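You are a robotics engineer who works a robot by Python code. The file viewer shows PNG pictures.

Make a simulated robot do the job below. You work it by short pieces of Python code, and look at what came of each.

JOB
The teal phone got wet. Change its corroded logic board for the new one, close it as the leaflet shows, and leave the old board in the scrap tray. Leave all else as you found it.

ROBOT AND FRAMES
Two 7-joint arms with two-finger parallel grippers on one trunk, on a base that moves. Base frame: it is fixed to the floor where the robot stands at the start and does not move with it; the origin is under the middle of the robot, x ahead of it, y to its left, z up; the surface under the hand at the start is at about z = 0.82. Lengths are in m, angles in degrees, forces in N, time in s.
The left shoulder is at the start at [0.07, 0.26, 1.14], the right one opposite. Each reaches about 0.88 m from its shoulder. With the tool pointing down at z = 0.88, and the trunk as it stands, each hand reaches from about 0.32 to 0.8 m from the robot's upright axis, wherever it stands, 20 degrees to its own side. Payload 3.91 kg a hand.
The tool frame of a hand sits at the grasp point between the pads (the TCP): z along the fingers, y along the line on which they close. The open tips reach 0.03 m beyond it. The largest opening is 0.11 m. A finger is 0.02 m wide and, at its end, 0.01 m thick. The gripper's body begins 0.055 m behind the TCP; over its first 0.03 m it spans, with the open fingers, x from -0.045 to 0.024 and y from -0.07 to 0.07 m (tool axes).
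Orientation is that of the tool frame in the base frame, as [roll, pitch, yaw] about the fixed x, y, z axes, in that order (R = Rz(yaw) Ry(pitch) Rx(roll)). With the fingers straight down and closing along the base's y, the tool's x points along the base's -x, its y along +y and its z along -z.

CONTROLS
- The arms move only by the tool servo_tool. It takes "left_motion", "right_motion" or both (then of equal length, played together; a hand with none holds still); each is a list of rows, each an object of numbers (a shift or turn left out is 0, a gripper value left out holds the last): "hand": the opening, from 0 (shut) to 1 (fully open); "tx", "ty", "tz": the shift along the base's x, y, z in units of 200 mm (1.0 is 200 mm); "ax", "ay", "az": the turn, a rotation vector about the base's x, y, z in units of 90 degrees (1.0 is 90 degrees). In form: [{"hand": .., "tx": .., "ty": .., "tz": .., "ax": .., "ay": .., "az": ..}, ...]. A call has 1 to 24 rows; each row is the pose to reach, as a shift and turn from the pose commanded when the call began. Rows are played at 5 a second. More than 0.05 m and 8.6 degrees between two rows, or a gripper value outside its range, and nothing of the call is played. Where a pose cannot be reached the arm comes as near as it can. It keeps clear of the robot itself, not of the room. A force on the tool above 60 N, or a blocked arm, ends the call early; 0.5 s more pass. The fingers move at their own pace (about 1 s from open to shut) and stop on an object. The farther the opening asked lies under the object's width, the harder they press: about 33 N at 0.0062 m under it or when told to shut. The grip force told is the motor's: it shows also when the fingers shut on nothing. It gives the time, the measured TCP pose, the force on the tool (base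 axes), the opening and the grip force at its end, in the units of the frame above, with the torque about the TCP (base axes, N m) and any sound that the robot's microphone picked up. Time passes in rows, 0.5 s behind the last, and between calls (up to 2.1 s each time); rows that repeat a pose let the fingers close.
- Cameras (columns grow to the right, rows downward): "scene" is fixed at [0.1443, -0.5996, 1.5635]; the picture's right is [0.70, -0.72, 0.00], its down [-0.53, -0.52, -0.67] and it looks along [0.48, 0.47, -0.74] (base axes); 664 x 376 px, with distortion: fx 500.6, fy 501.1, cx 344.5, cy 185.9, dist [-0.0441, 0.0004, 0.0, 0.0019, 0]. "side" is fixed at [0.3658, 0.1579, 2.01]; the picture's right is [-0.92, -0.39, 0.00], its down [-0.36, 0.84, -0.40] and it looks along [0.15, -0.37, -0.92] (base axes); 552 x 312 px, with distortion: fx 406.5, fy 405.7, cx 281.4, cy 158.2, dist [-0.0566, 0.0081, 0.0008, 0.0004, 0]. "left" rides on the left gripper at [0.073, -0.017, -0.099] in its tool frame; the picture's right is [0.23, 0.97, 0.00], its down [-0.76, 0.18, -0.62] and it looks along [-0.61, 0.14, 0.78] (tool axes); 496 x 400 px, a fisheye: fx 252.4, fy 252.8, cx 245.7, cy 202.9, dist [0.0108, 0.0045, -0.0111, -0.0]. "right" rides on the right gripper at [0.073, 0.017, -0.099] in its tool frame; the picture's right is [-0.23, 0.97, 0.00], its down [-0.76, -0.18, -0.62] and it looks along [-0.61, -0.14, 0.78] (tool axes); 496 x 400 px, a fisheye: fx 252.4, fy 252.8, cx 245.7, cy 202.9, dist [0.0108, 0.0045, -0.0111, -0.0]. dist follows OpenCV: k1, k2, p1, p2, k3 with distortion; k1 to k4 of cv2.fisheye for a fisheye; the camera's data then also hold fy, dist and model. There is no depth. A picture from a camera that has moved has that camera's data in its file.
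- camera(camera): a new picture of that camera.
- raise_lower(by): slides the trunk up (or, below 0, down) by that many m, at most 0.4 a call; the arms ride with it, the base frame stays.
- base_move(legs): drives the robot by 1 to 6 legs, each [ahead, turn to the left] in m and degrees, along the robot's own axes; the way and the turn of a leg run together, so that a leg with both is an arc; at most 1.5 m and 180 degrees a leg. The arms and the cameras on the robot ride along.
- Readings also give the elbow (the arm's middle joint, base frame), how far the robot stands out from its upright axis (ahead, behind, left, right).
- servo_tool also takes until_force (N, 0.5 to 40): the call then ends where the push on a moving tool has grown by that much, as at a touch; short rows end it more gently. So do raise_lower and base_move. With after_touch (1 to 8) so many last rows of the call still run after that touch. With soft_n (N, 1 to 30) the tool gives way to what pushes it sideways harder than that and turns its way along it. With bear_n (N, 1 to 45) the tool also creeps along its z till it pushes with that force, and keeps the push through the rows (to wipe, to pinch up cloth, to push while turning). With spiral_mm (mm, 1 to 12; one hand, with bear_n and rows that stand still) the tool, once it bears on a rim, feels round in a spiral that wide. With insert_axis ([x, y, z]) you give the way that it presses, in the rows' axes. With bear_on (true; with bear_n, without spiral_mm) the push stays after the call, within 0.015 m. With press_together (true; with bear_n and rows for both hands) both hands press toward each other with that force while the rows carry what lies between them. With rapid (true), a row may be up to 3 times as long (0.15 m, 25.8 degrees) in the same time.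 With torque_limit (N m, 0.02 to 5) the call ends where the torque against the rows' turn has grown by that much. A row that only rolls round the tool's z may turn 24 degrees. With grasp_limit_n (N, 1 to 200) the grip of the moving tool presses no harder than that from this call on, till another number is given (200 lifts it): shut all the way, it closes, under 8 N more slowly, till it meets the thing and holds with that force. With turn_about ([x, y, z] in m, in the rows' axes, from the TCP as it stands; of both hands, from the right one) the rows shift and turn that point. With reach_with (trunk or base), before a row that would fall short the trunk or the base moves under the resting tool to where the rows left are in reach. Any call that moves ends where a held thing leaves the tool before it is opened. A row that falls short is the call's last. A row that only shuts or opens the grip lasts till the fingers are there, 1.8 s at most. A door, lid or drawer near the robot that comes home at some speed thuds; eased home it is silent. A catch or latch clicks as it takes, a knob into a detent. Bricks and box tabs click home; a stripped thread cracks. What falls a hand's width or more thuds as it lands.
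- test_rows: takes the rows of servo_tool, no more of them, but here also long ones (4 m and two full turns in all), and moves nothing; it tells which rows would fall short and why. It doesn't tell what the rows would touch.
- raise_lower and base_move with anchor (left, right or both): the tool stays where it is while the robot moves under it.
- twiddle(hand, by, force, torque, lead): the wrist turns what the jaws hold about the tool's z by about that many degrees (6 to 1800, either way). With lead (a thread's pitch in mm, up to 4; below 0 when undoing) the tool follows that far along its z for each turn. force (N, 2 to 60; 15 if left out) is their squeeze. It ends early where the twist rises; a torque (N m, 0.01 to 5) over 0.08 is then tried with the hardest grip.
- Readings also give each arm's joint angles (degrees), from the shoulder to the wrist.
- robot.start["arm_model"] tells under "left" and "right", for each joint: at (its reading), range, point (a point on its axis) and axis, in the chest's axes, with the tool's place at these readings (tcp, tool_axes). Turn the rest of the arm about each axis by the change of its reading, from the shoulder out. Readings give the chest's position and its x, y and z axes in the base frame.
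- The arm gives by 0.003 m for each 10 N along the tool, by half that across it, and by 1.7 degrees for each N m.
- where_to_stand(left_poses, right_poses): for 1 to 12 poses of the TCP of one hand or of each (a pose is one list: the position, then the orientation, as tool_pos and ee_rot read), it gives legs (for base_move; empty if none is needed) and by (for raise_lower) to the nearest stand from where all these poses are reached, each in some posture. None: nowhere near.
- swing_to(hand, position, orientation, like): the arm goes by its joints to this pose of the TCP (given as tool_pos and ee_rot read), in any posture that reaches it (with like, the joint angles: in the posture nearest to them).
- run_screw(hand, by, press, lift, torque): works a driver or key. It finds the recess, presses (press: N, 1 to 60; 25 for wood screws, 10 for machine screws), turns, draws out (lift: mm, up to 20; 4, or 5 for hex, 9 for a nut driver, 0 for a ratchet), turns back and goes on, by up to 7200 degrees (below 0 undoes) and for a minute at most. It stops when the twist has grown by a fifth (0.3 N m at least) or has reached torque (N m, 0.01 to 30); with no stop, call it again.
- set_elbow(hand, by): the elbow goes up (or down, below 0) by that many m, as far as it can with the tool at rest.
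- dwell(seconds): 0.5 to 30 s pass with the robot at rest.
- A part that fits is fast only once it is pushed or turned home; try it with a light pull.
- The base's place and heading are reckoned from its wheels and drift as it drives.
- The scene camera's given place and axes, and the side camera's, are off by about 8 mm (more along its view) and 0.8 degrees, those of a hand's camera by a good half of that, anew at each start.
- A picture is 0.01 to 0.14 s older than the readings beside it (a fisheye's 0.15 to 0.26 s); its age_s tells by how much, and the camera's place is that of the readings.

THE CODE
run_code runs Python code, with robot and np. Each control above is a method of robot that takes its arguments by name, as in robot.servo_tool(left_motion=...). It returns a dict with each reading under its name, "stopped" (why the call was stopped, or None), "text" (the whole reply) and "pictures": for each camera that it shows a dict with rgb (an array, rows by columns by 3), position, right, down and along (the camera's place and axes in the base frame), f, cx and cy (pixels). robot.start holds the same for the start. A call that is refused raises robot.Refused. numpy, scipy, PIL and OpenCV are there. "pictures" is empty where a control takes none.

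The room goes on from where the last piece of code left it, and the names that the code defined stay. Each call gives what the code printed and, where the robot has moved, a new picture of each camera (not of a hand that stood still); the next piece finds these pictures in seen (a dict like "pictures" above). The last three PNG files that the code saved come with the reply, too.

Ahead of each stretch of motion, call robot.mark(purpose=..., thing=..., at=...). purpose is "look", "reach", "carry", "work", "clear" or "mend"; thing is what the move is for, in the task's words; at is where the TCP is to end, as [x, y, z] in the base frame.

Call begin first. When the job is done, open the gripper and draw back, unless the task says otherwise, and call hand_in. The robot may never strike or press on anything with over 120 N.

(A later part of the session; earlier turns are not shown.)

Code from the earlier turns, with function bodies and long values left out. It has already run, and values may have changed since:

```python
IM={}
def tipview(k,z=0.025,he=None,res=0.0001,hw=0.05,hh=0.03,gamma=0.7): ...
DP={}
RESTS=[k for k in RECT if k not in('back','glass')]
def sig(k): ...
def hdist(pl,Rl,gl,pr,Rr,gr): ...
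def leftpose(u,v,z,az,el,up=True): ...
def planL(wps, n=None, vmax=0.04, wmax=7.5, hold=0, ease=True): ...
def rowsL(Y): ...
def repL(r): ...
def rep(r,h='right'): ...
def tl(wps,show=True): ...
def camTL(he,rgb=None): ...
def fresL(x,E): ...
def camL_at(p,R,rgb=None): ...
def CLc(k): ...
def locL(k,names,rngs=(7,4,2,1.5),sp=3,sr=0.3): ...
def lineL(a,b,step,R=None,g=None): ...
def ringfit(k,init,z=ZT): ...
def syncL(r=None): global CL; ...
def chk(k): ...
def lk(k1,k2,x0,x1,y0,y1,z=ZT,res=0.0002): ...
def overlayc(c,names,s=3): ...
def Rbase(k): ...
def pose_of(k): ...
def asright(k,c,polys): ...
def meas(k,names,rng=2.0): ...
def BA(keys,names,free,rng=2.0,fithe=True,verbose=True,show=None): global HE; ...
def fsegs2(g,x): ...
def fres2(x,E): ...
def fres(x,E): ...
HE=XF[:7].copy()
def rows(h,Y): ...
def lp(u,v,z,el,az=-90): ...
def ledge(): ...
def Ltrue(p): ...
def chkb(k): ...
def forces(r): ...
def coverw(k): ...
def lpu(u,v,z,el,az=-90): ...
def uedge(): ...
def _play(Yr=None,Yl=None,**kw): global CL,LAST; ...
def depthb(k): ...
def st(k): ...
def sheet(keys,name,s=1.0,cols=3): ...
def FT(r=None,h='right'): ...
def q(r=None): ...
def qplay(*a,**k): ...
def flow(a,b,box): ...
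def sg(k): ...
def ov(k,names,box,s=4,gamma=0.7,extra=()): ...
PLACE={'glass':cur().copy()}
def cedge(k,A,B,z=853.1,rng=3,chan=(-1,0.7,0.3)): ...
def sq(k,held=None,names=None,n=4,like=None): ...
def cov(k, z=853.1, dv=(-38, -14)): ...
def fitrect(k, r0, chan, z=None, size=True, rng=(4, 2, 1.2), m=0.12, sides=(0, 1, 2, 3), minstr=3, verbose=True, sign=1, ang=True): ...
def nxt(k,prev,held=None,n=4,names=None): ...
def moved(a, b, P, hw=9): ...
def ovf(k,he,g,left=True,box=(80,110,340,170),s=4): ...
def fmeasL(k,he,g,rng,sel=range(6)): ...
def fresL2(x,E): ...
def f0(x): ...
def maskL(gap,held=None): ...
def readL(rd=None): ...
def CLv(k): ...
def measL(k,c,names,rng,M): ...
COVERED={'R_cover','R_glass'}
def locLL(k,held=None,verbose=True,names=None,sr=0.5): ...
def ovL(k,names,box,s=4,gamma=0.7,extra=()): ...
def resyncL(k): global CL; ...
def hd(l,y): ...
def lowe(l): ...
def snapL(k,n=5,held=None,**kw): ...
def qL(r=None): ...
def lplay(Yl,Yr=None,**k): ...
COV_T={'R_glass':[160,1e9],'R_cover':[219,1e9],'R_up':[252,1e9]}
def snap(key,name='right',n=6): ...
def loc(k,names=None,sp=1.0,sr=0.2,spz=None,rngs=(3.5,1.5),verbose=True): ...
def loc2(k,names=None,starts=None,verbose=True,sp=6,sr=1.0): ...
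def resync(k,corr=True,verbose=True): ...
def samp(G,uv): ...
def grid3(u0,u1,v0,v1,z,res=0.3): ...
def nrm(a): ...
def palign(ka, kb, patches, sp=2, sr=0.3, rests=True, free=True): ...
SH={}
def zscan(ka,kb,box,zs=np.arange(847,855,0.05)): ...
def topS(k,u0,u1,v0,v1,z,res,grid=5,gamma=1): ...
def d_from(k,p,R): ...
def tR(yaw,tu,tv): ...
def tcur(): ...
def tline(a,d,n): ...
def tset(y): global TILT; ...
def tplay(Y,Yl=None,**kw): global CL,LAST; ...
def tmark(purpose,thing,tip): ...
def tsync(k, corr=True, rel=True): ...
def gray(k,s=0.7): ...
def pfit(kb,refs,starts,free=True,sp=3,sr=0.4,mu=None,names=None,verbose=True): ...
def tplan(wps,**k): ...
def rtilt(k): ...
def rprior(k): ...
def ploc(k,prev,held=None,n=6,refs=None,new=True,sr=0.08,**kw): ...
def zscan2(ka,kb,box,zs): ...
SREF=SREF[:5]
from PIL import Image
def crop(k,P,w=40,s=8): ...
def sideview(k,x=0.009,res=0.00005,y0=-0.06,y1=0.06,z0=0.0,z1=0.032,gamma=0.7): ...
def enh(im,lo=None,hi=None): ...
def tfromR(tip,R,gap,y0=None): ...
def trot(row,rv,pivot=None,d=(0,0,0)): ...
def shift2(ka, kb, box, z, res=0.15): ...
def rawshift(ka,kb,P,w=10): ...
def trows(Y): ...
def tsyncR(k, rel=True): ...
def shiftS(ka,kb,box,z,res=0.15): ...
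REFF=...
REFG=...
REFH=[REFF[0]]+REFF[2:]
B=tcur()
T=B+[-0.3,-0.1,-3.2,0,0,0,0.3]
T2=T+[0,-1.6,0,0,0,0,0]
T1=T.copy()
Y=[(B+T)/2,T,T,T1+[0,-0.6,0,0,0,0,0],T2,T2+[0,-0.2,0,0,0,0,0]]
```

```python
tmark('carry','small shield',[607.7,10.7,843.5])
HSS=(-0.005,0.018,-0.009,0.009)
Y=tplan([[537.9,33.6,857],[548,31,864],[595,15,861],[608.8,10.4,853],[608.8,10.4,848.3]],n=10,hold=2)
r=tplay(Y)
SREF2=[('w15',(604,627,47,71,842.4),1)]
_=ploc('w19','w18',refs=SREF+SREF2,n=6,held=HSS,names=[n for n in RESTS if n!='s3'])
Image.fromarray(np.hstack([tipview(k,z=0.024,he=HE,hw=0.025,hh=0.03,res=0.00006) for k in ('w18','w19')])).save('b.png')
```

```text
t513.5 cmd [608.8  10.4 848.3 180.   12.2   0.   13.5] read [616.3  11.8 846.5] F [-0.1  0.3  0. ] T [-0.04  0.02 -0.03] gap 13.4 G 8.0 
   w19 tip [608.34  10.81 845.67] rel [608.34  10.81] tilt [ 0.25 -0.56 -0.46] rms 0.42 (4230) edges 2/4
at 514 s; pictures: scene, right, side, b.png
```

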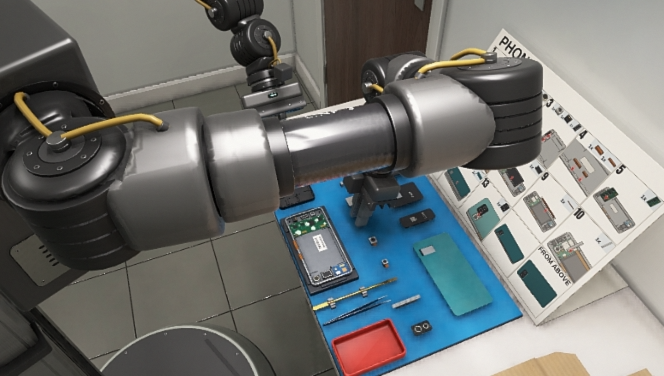

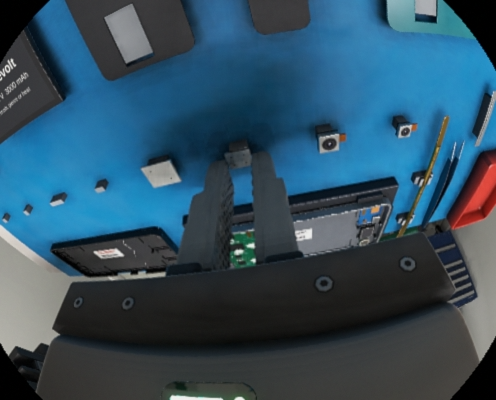

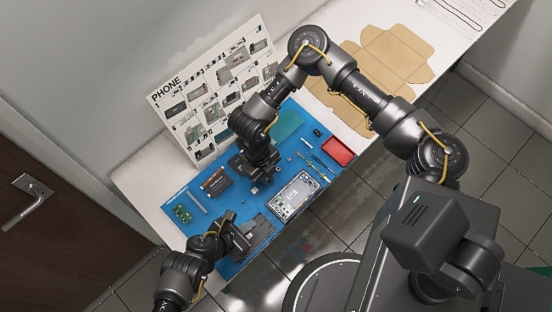

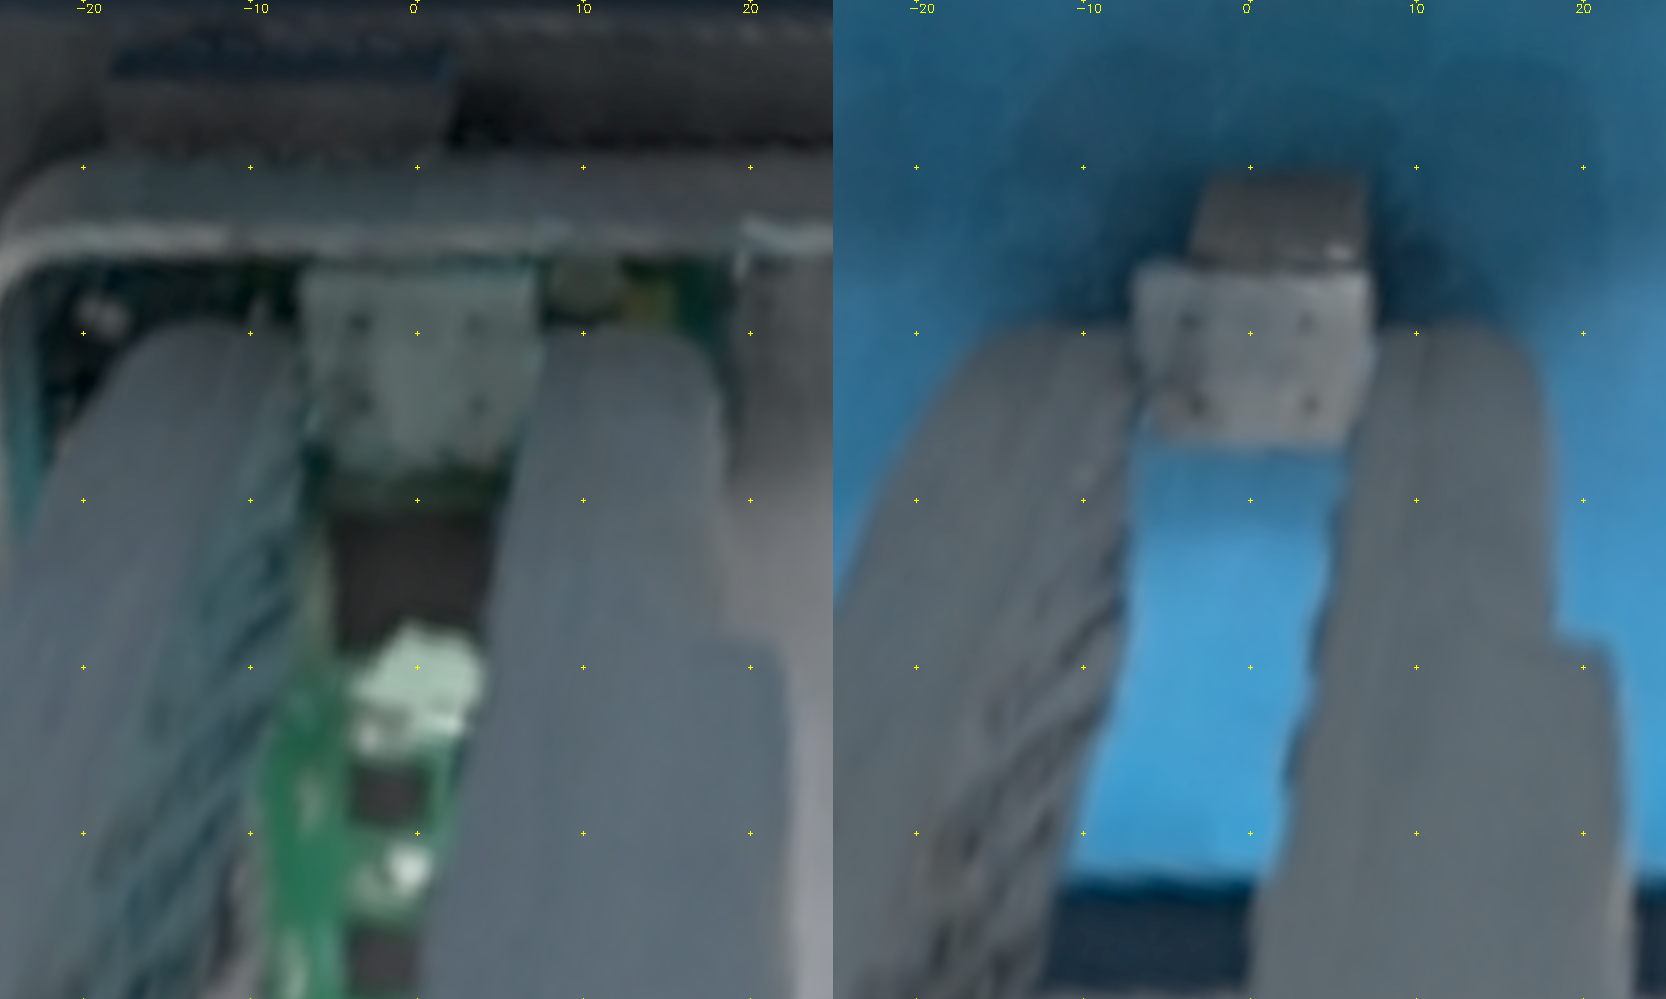

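```python
B=tcur(); T=B+[-0.3,-0.3,-3.0,0,0,0,0.3]
r=tplay([B+(T-B)*0.5,B+(T-B)*0.85,T,T,T])
COVERED.add('s3'); COV_T['s3']=[512,1e9]
SREF3=[('w17',(608,623,-47,-31,845.2),1),('w17',(610,621,-94,-83,844.7),1),('w17',(604,627,47,71,842.4),1),('w11',(611,621,103,115,841),1),('w11',(682,700,90,160,845.5),1)]
_=ploc('w20','w19',refs=SREF3,n=6,held=HSS)
Image.fromarray(np.hstack([tipview(k,z=0.024,he=HE,hw=0.025,hh=0.03,res=0.00006) for k in ('w19','w20')])).save('b.png')
```

```text
t514.6 cmd [608.5  10.1 845.3 180.   12.2   0.   13.8] read [615.2   9.9 844.1] F [ 0.  -0.1  0.4] T [ 0.02 -0.04  0.02] gap 13.4 G 8.2 
   w20 tip [608.05  10.94 843.63] rel [608.05  10.94] tilt [ 0.04 -1.28  0.13] rms 0.49 (11636) edges 10/14
at 515 s; pictures: scene, side, b.png
```

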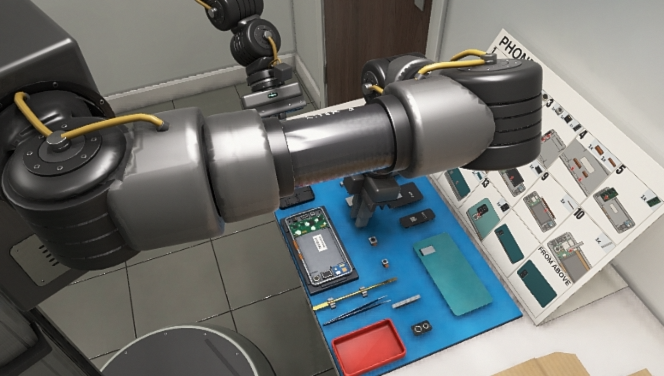

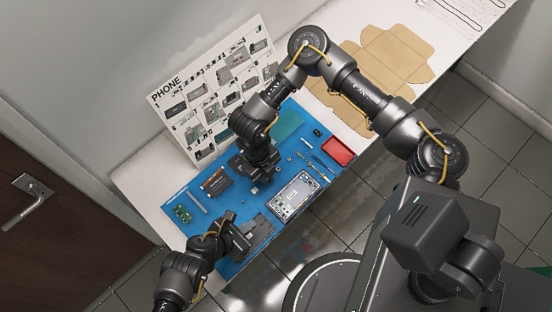

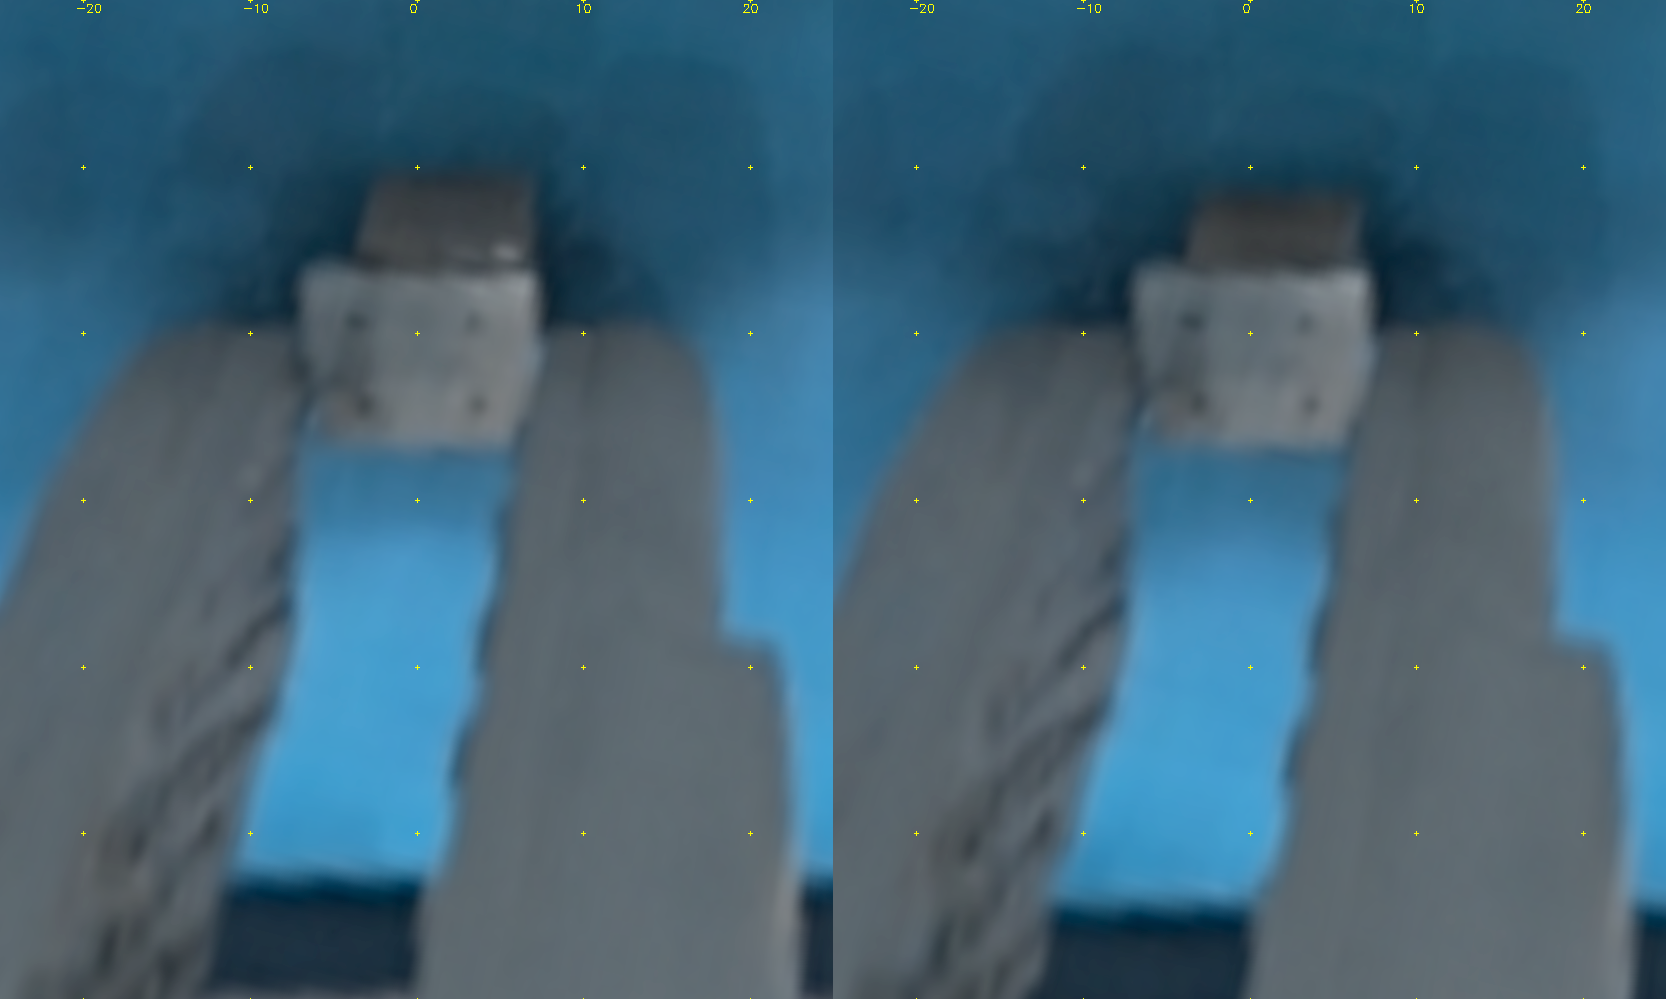

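```python
PLACE['shield_s']=dict(tip=(608.05,10.94,843.3),c=(616.4,10.7),img='w20')
tmark('clear','small shield',[608.5,10,858])
B=tcur()+[0,0,-0.5,0,0,0,0]; B2=B.copy(); B2[4]=21
r=tplay([B,B2,B2],grasp_limit_n=200)
snap('w21',n=5); DP['w21']=DP['w20']; SH['w21']=SH['w20']; IM['w21']['held']=HSS
tmark('reach','old logic board: edge at the battery well, to pry it',[517,3.5,847])
Y=tplan([[608,10,854,180,21,0,13],[590,9,864,165,21,0,10],[530,3,862,112,0,0,2],[517.5,2,855,100,0,0,0],[517.5,2,850,100,0,0,0]],hold=2)
t=robot.test_rows(right_motion=trows(Y)); print(len(Y),t['text'])
r=tplay(Y)
REFI=[('w5',(520,537,-28,-10,846.4)),('w5',(529,553,-84,-66,848.2)),('w5',(507,523,-82,-69,850.1)),('w5',(491,501,-82,-71,850.3)),('w5',(541,552,17,27,848.3)),('w5',(532,542,47,58,849.9))]
_=ploc('x0','w16',refs=REFI+SREF3[:3],n=10)
Image.fromarray(IM['x0']['rgb']).resize((1488,1200),Image.LANCZOS).save('a.png')
Image.fromarray(topS('x0',480,560,-25,65,848,0.05,gamma=0.6)).save('b.png')
```

```text
t515.5 cmd [608.5  10.1 844.8 180.   21.    0.   13.8] read [615.5   9.7 841.8] F [ 0.3 -0.2  0.4] T [ 0.   -0.01 -0.01] gap 21.5 G 0.1 
16 every row is in reach
t519.0 cmd [517.5   2.  850.  100.    0.    0.    0. ] read [516.1   3.2 848.9] F [ 0.1  0.1 -0.1] T [ 0.02 -0.    0.03] gap 0.0 G 25.3 
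   x0 tip [515.97   1.98 849.  ] rel [516.7    1.87] tilt [-0.83  0.19 -0.07] rms 0.64 (12596) edges 0/0
at 519 s; pictures: scene, right, side, a.png, b.png
```

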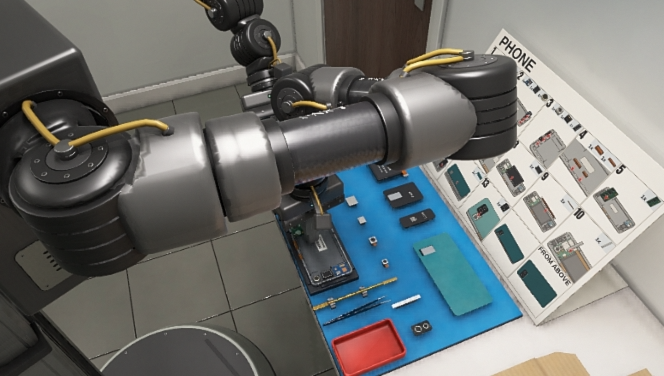

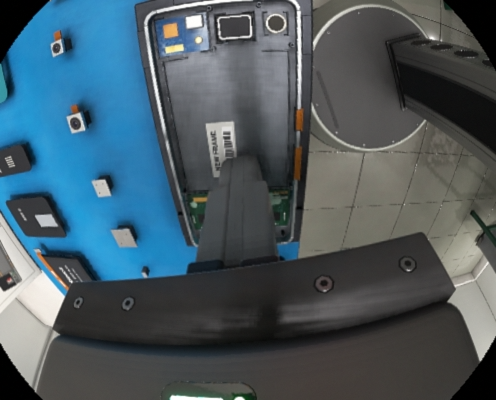

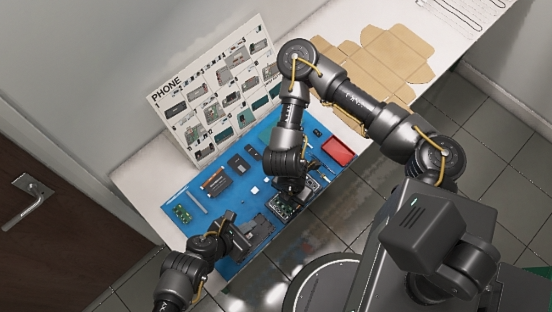

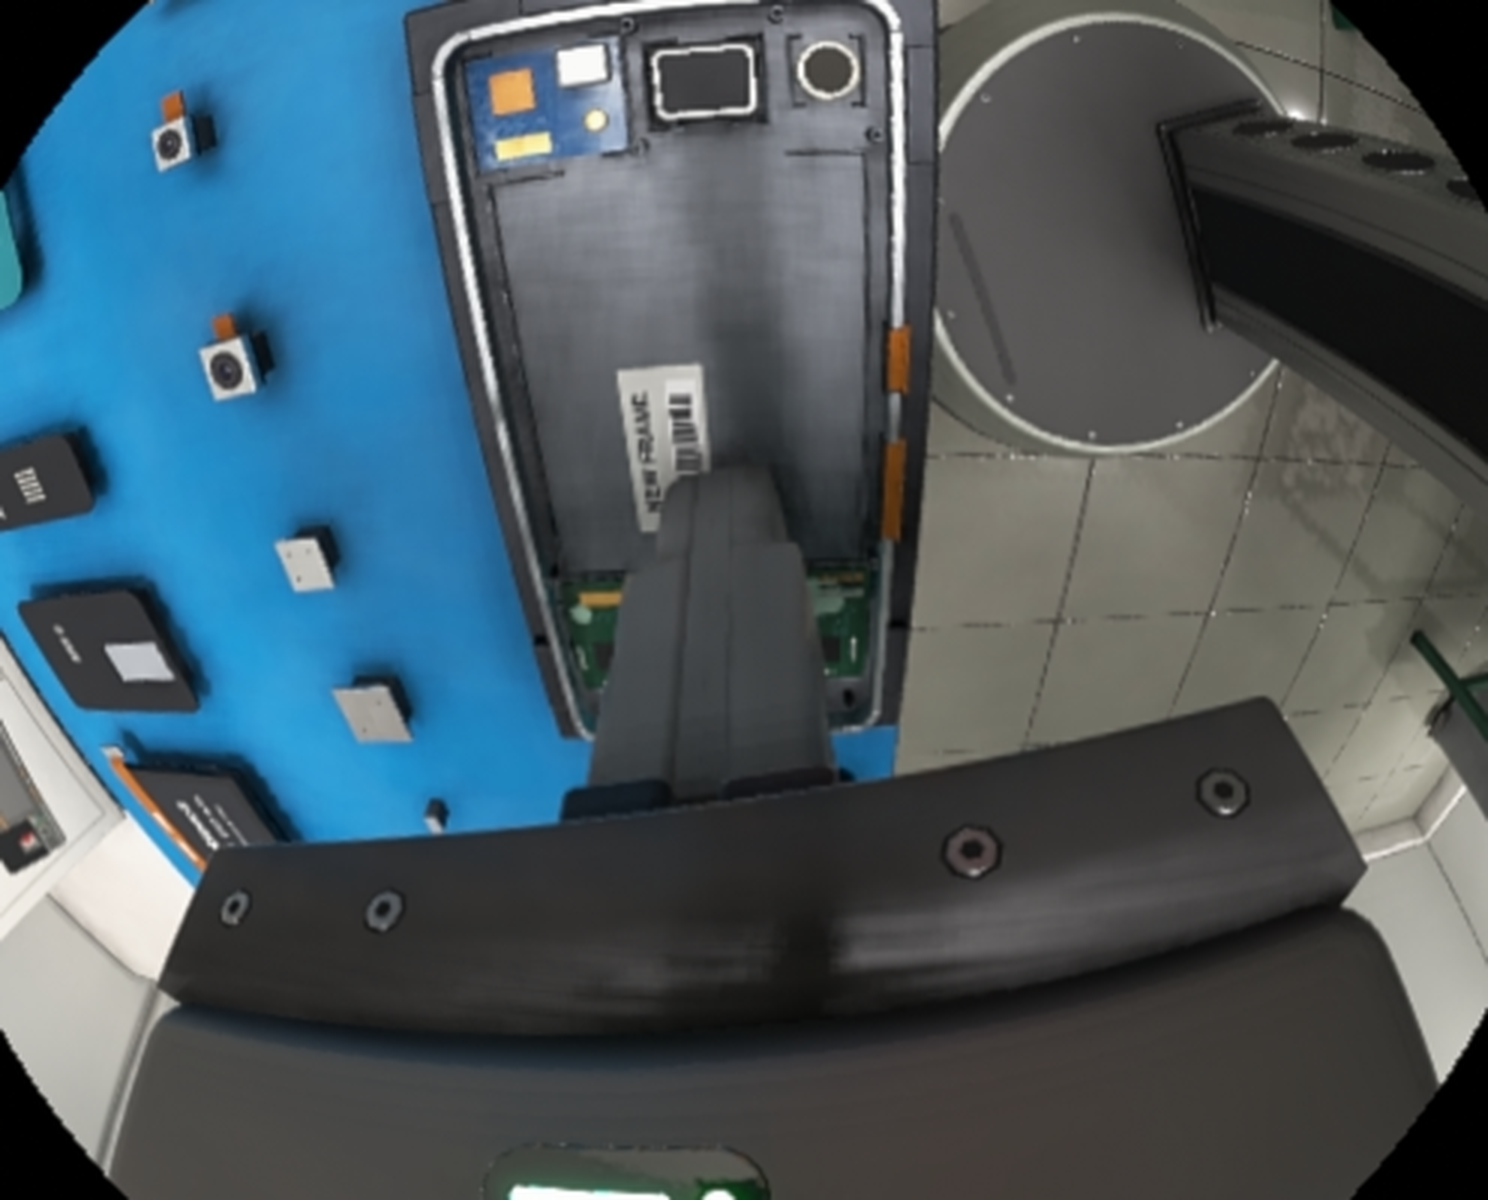

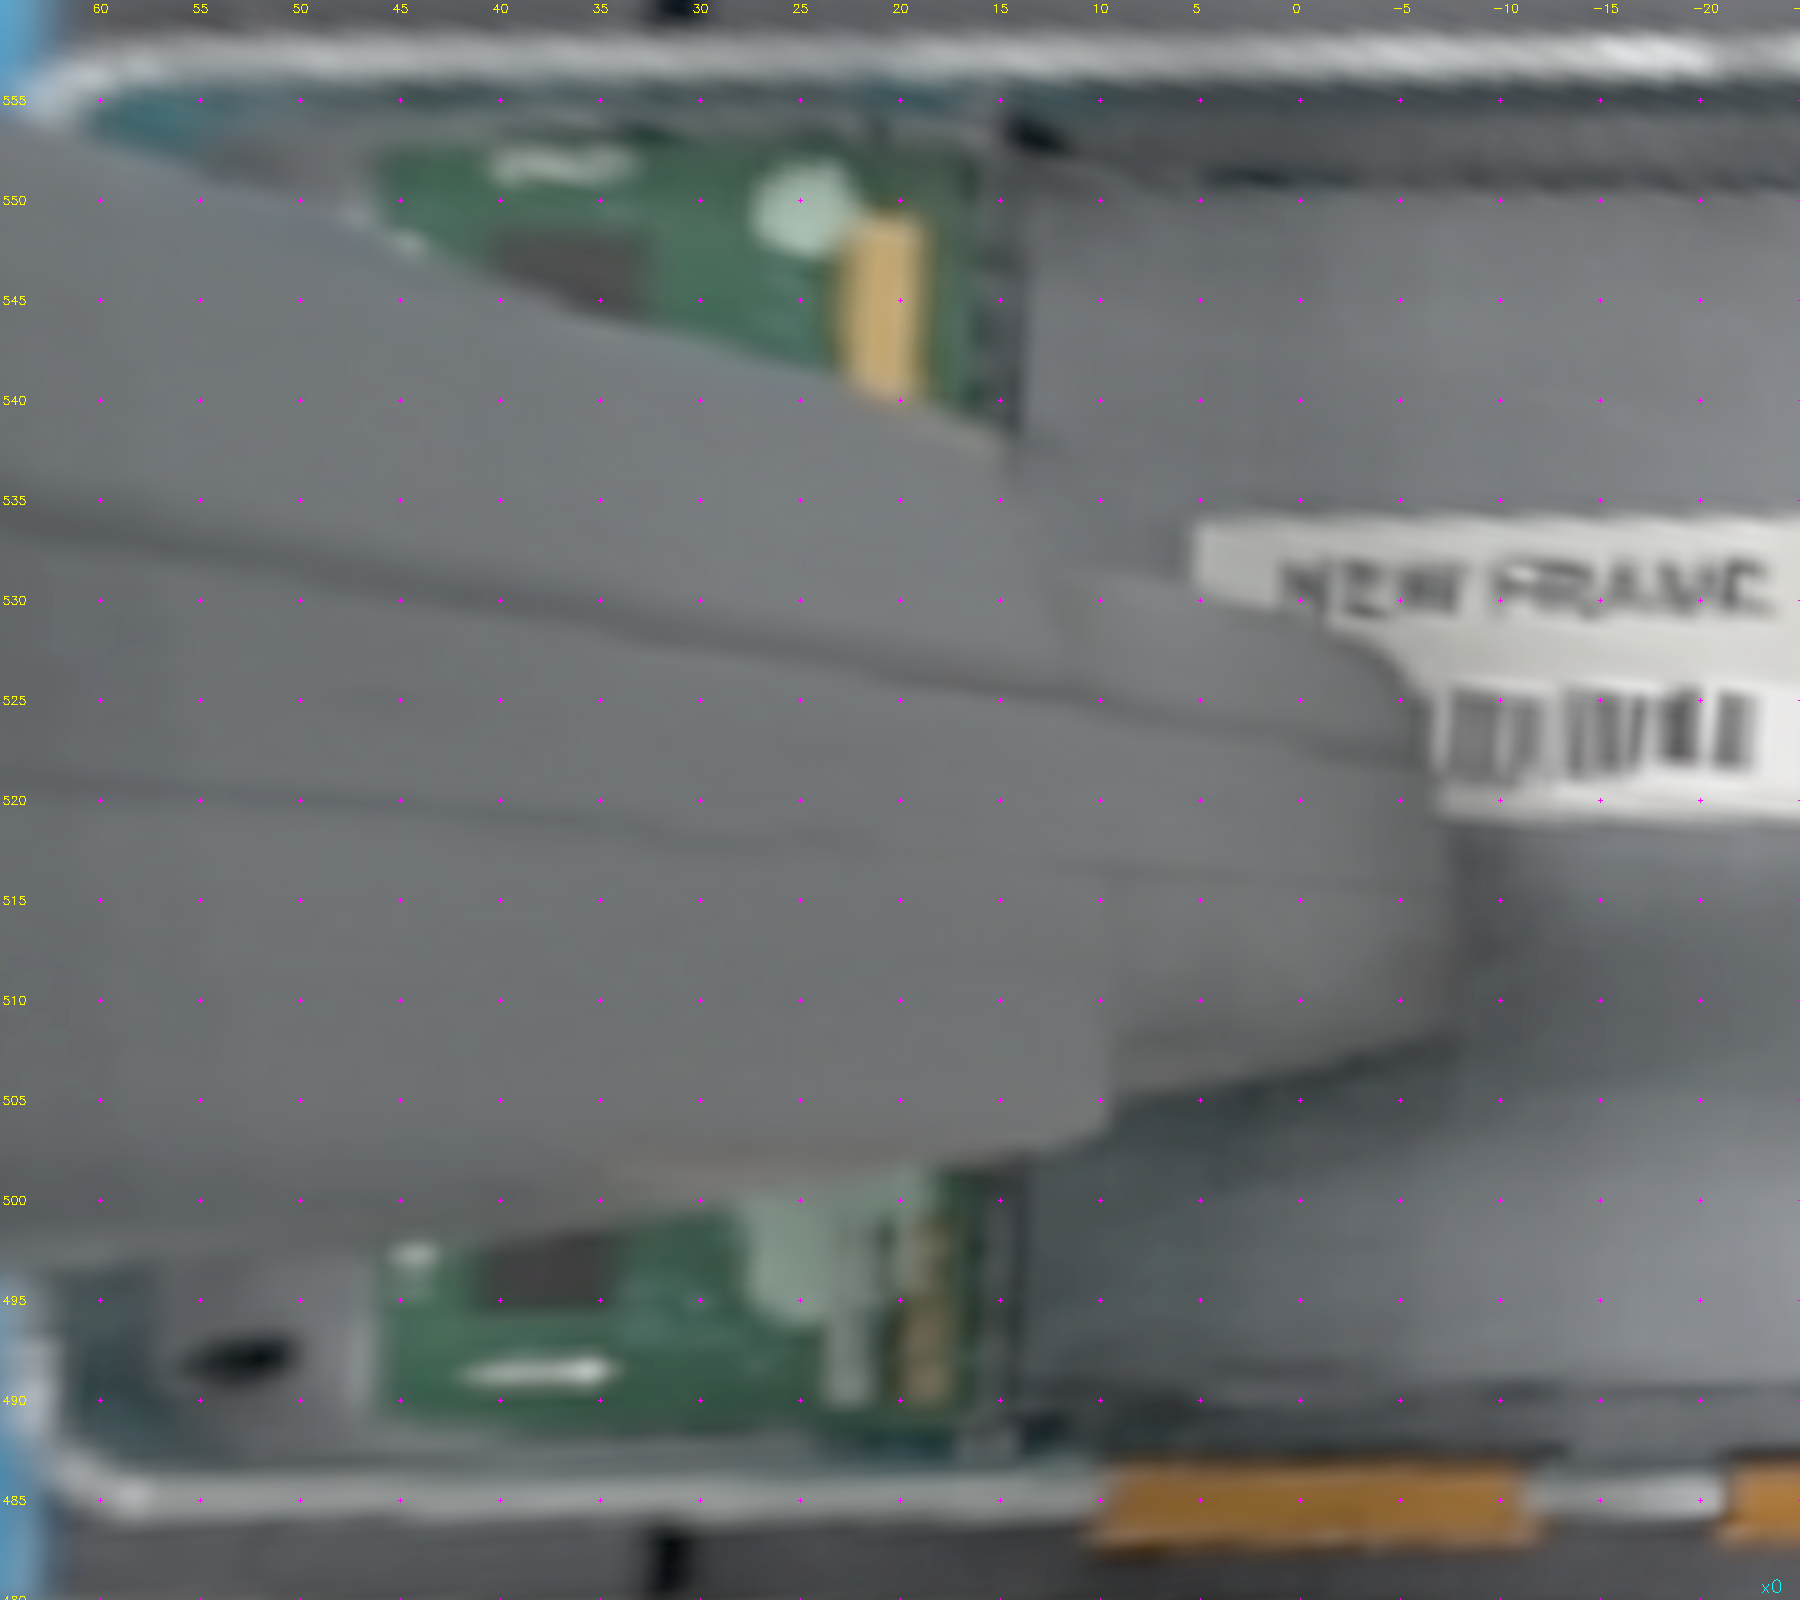

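```python
tmark('work','old logic board: pry it up',[517,6.5,847])
B=tcur()
Y=[B+[0,0.8,-1.8,0,0,0.3,0],B+[0,2.0,-3.6,0,0,0.6,0],B+[0,3.6,-4.3,0,0,0.6,0],B+[0,5.6,-4.3,0,0,0.6,0],B+[0,7.4,-4.3,0,0,0.6,0]]+[B+[0,8.6,-4.3,0,0,0.6,0]]*3
r=tplay(Y)
REFJ=[('x0',(520,535,-29,-10,846.4)),('x0',(529,553,-84,-66,848.2)),('x0',(507,523,-82,-69,850.1)),('x0',(491,501,-82,-71,850.3)),('x0',(482,488,-35,9,852)),('x0',(608,623,-47,-31,845.2),1),('x0',(610,621,-94,-83,844.7),1),('x0',(608,625,2,20,842.4),1),('x0',(604,627,47,71,842.4),1)]
_=ploc('x1','x0',refs=REFJ,n=8)
```

```text
t520.6 cmd [517.5  10.6 845.7 100.    0.    0.6   0. ] read [516.7   7.1 845. ] F [ 1.  -6.8  4.3] T [-0.13 -0.07 -0.02] gap 0.0 G 25.7 
   x1 tip [516.17   7.65 846.18] rel [516.73   6.93] tilt [-1.18  0.01 -0.03] rms 0.18 (15401) edges 0/0
at 521 s; pictures: scene, right, side
```

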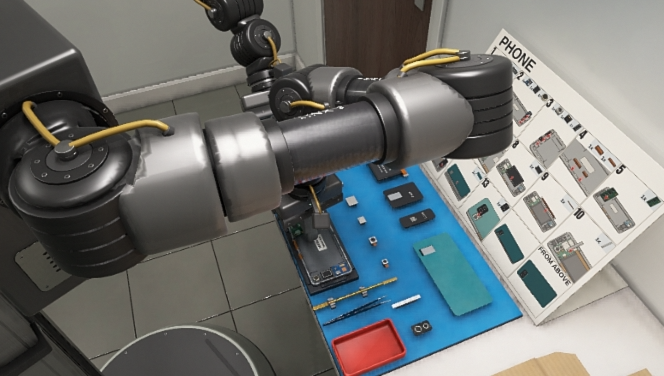

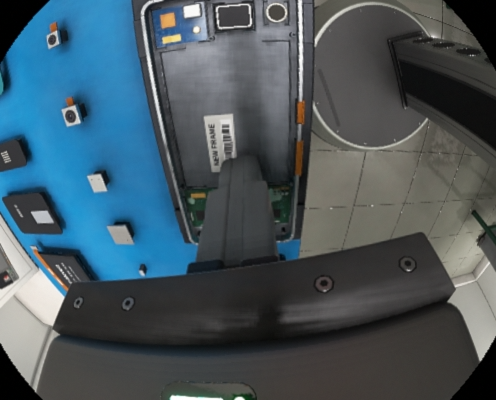

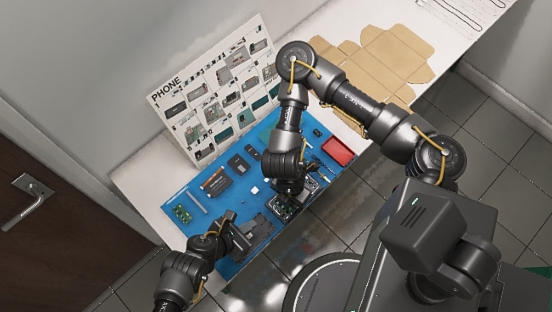

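```python
B=tcur()
Y=[B+[0,1.0,0.0,0,0,0.4,0],B+[0,1.7,0.1,0,0,1.4,0],B+[0,1.9,0.3,0,0,2.5,0]]+[B+[0,1.9,0.5,0,0,3.7,0]]*3
r=tplay(Y)
_=ploc('x2','x1',refs=REFJ,n=8)
PX=dict(gold=((540,551,17,28),848.3),conn=((489,502,16,28),848.3),clip=((544,553,32,42),848.3),clip2=((489,498,33,45),848.3),btn=((481,489,-14,11),852),lab=((520,535,-29,-10),846.4))
print({n:shiftS('x1','x2',*b) for n,b in PX.items()})
```

```text
t521.9 cmd [517.5  12.5 846.2 100.    0.    4.3   0. ] read [516.1   6.8 846.3] F [ 0.3 -8.7  5.2] T [-0.3  0.   0. ] gap 0.0 G 25.3 HEARD pop
   x2 tip [516.24   8.23 846.45] rel [516.89   7.54] tilt [-1.69 -0.02  0.07] rms 0.21 (15122) edges 0/0
{'gold': (0.1, 0.58, 0.95), 'conn': (0.01, 0.73, 0.93), 'clip': (0.32, 0.2, 0.93), 'clip2': (-0.34, 0.33, 0.82), 'btn': (0.02, -0.01, 0.97), 'lab': (0.02, 0.07, 0.98)}
at 522 s; pictures: scene, right, side
```

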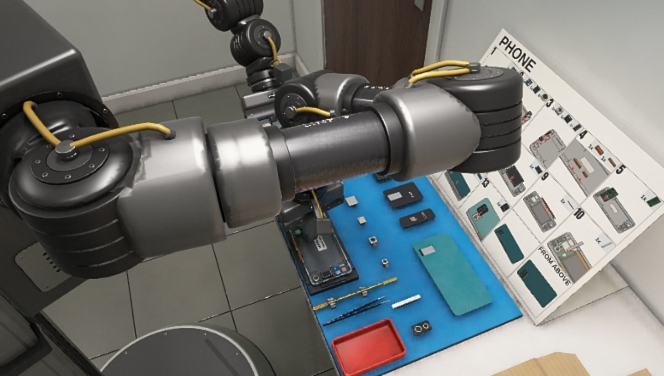

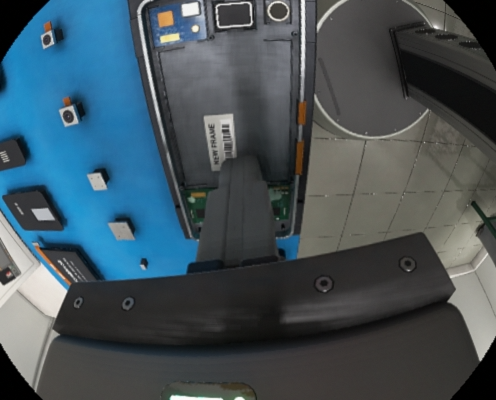

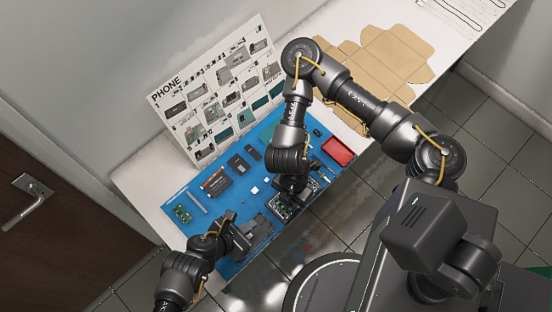

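```python
tmark('reach','old logic board',[521,39.2,847.3])
Y=tplan([[517.5,5.5,847.6,100,0,4.0,0],[517.5,3,853,102,0,3,0],[519,14,864,130,20,2,0],[521,36,862,174,48,2,0],[521.5,38.8,856,180,48,2.4,0],[521.5,38.8,852,180,48,2.4,0]],n=16,hold=2)
t=robot.test_rows(right_motion=trows(Y)); print(len(Y),t['text'])
r=tplay(Y)
REFK=[('w5',(520,537,-28,6,846.4)),('w5',(529,553,-84,-66,848.2)),('w5',(507,523,-82,-69,850.1)),('w5',(491,501,-82,-71,850.3)),('w5',(532,542,47,58,849.9)),('w5',(513,529,48,58,849.9))]
SREF4=[('w17',(608,623,-47,-31,845.2),1),('w15',(604,627,47,71,842.4),1)]
_=ploc('x3','x2',refs=REFK+SREF4,n=10)
Image.fromarray(IM['x3']['rgb']).resize((1488,1200),Image.LANCZOS).save('a.png')
Image.fromarray(topS('x3',480,565,-5,85,848.3,0.05,gamma=0.6)).save('b.png')
```

```text
18 every row is in reach
t525.6 cmd [521.5  38.8 852.  180.   48.    2.4   0. ] read [520.9  38.5 852.4] F [0.2 0.5 0. ] T [0.01 0.02 0.02] gap 48.0 G 0.0 
   x3 tip [520.66  39.99 851.76] rel [520.73  38.93] tilt [-0.25 -0.07  0.16] rms 0.35 (12233) edges 16/18
at 526 s; pictures: scene, right, side, a.png, b.png
```

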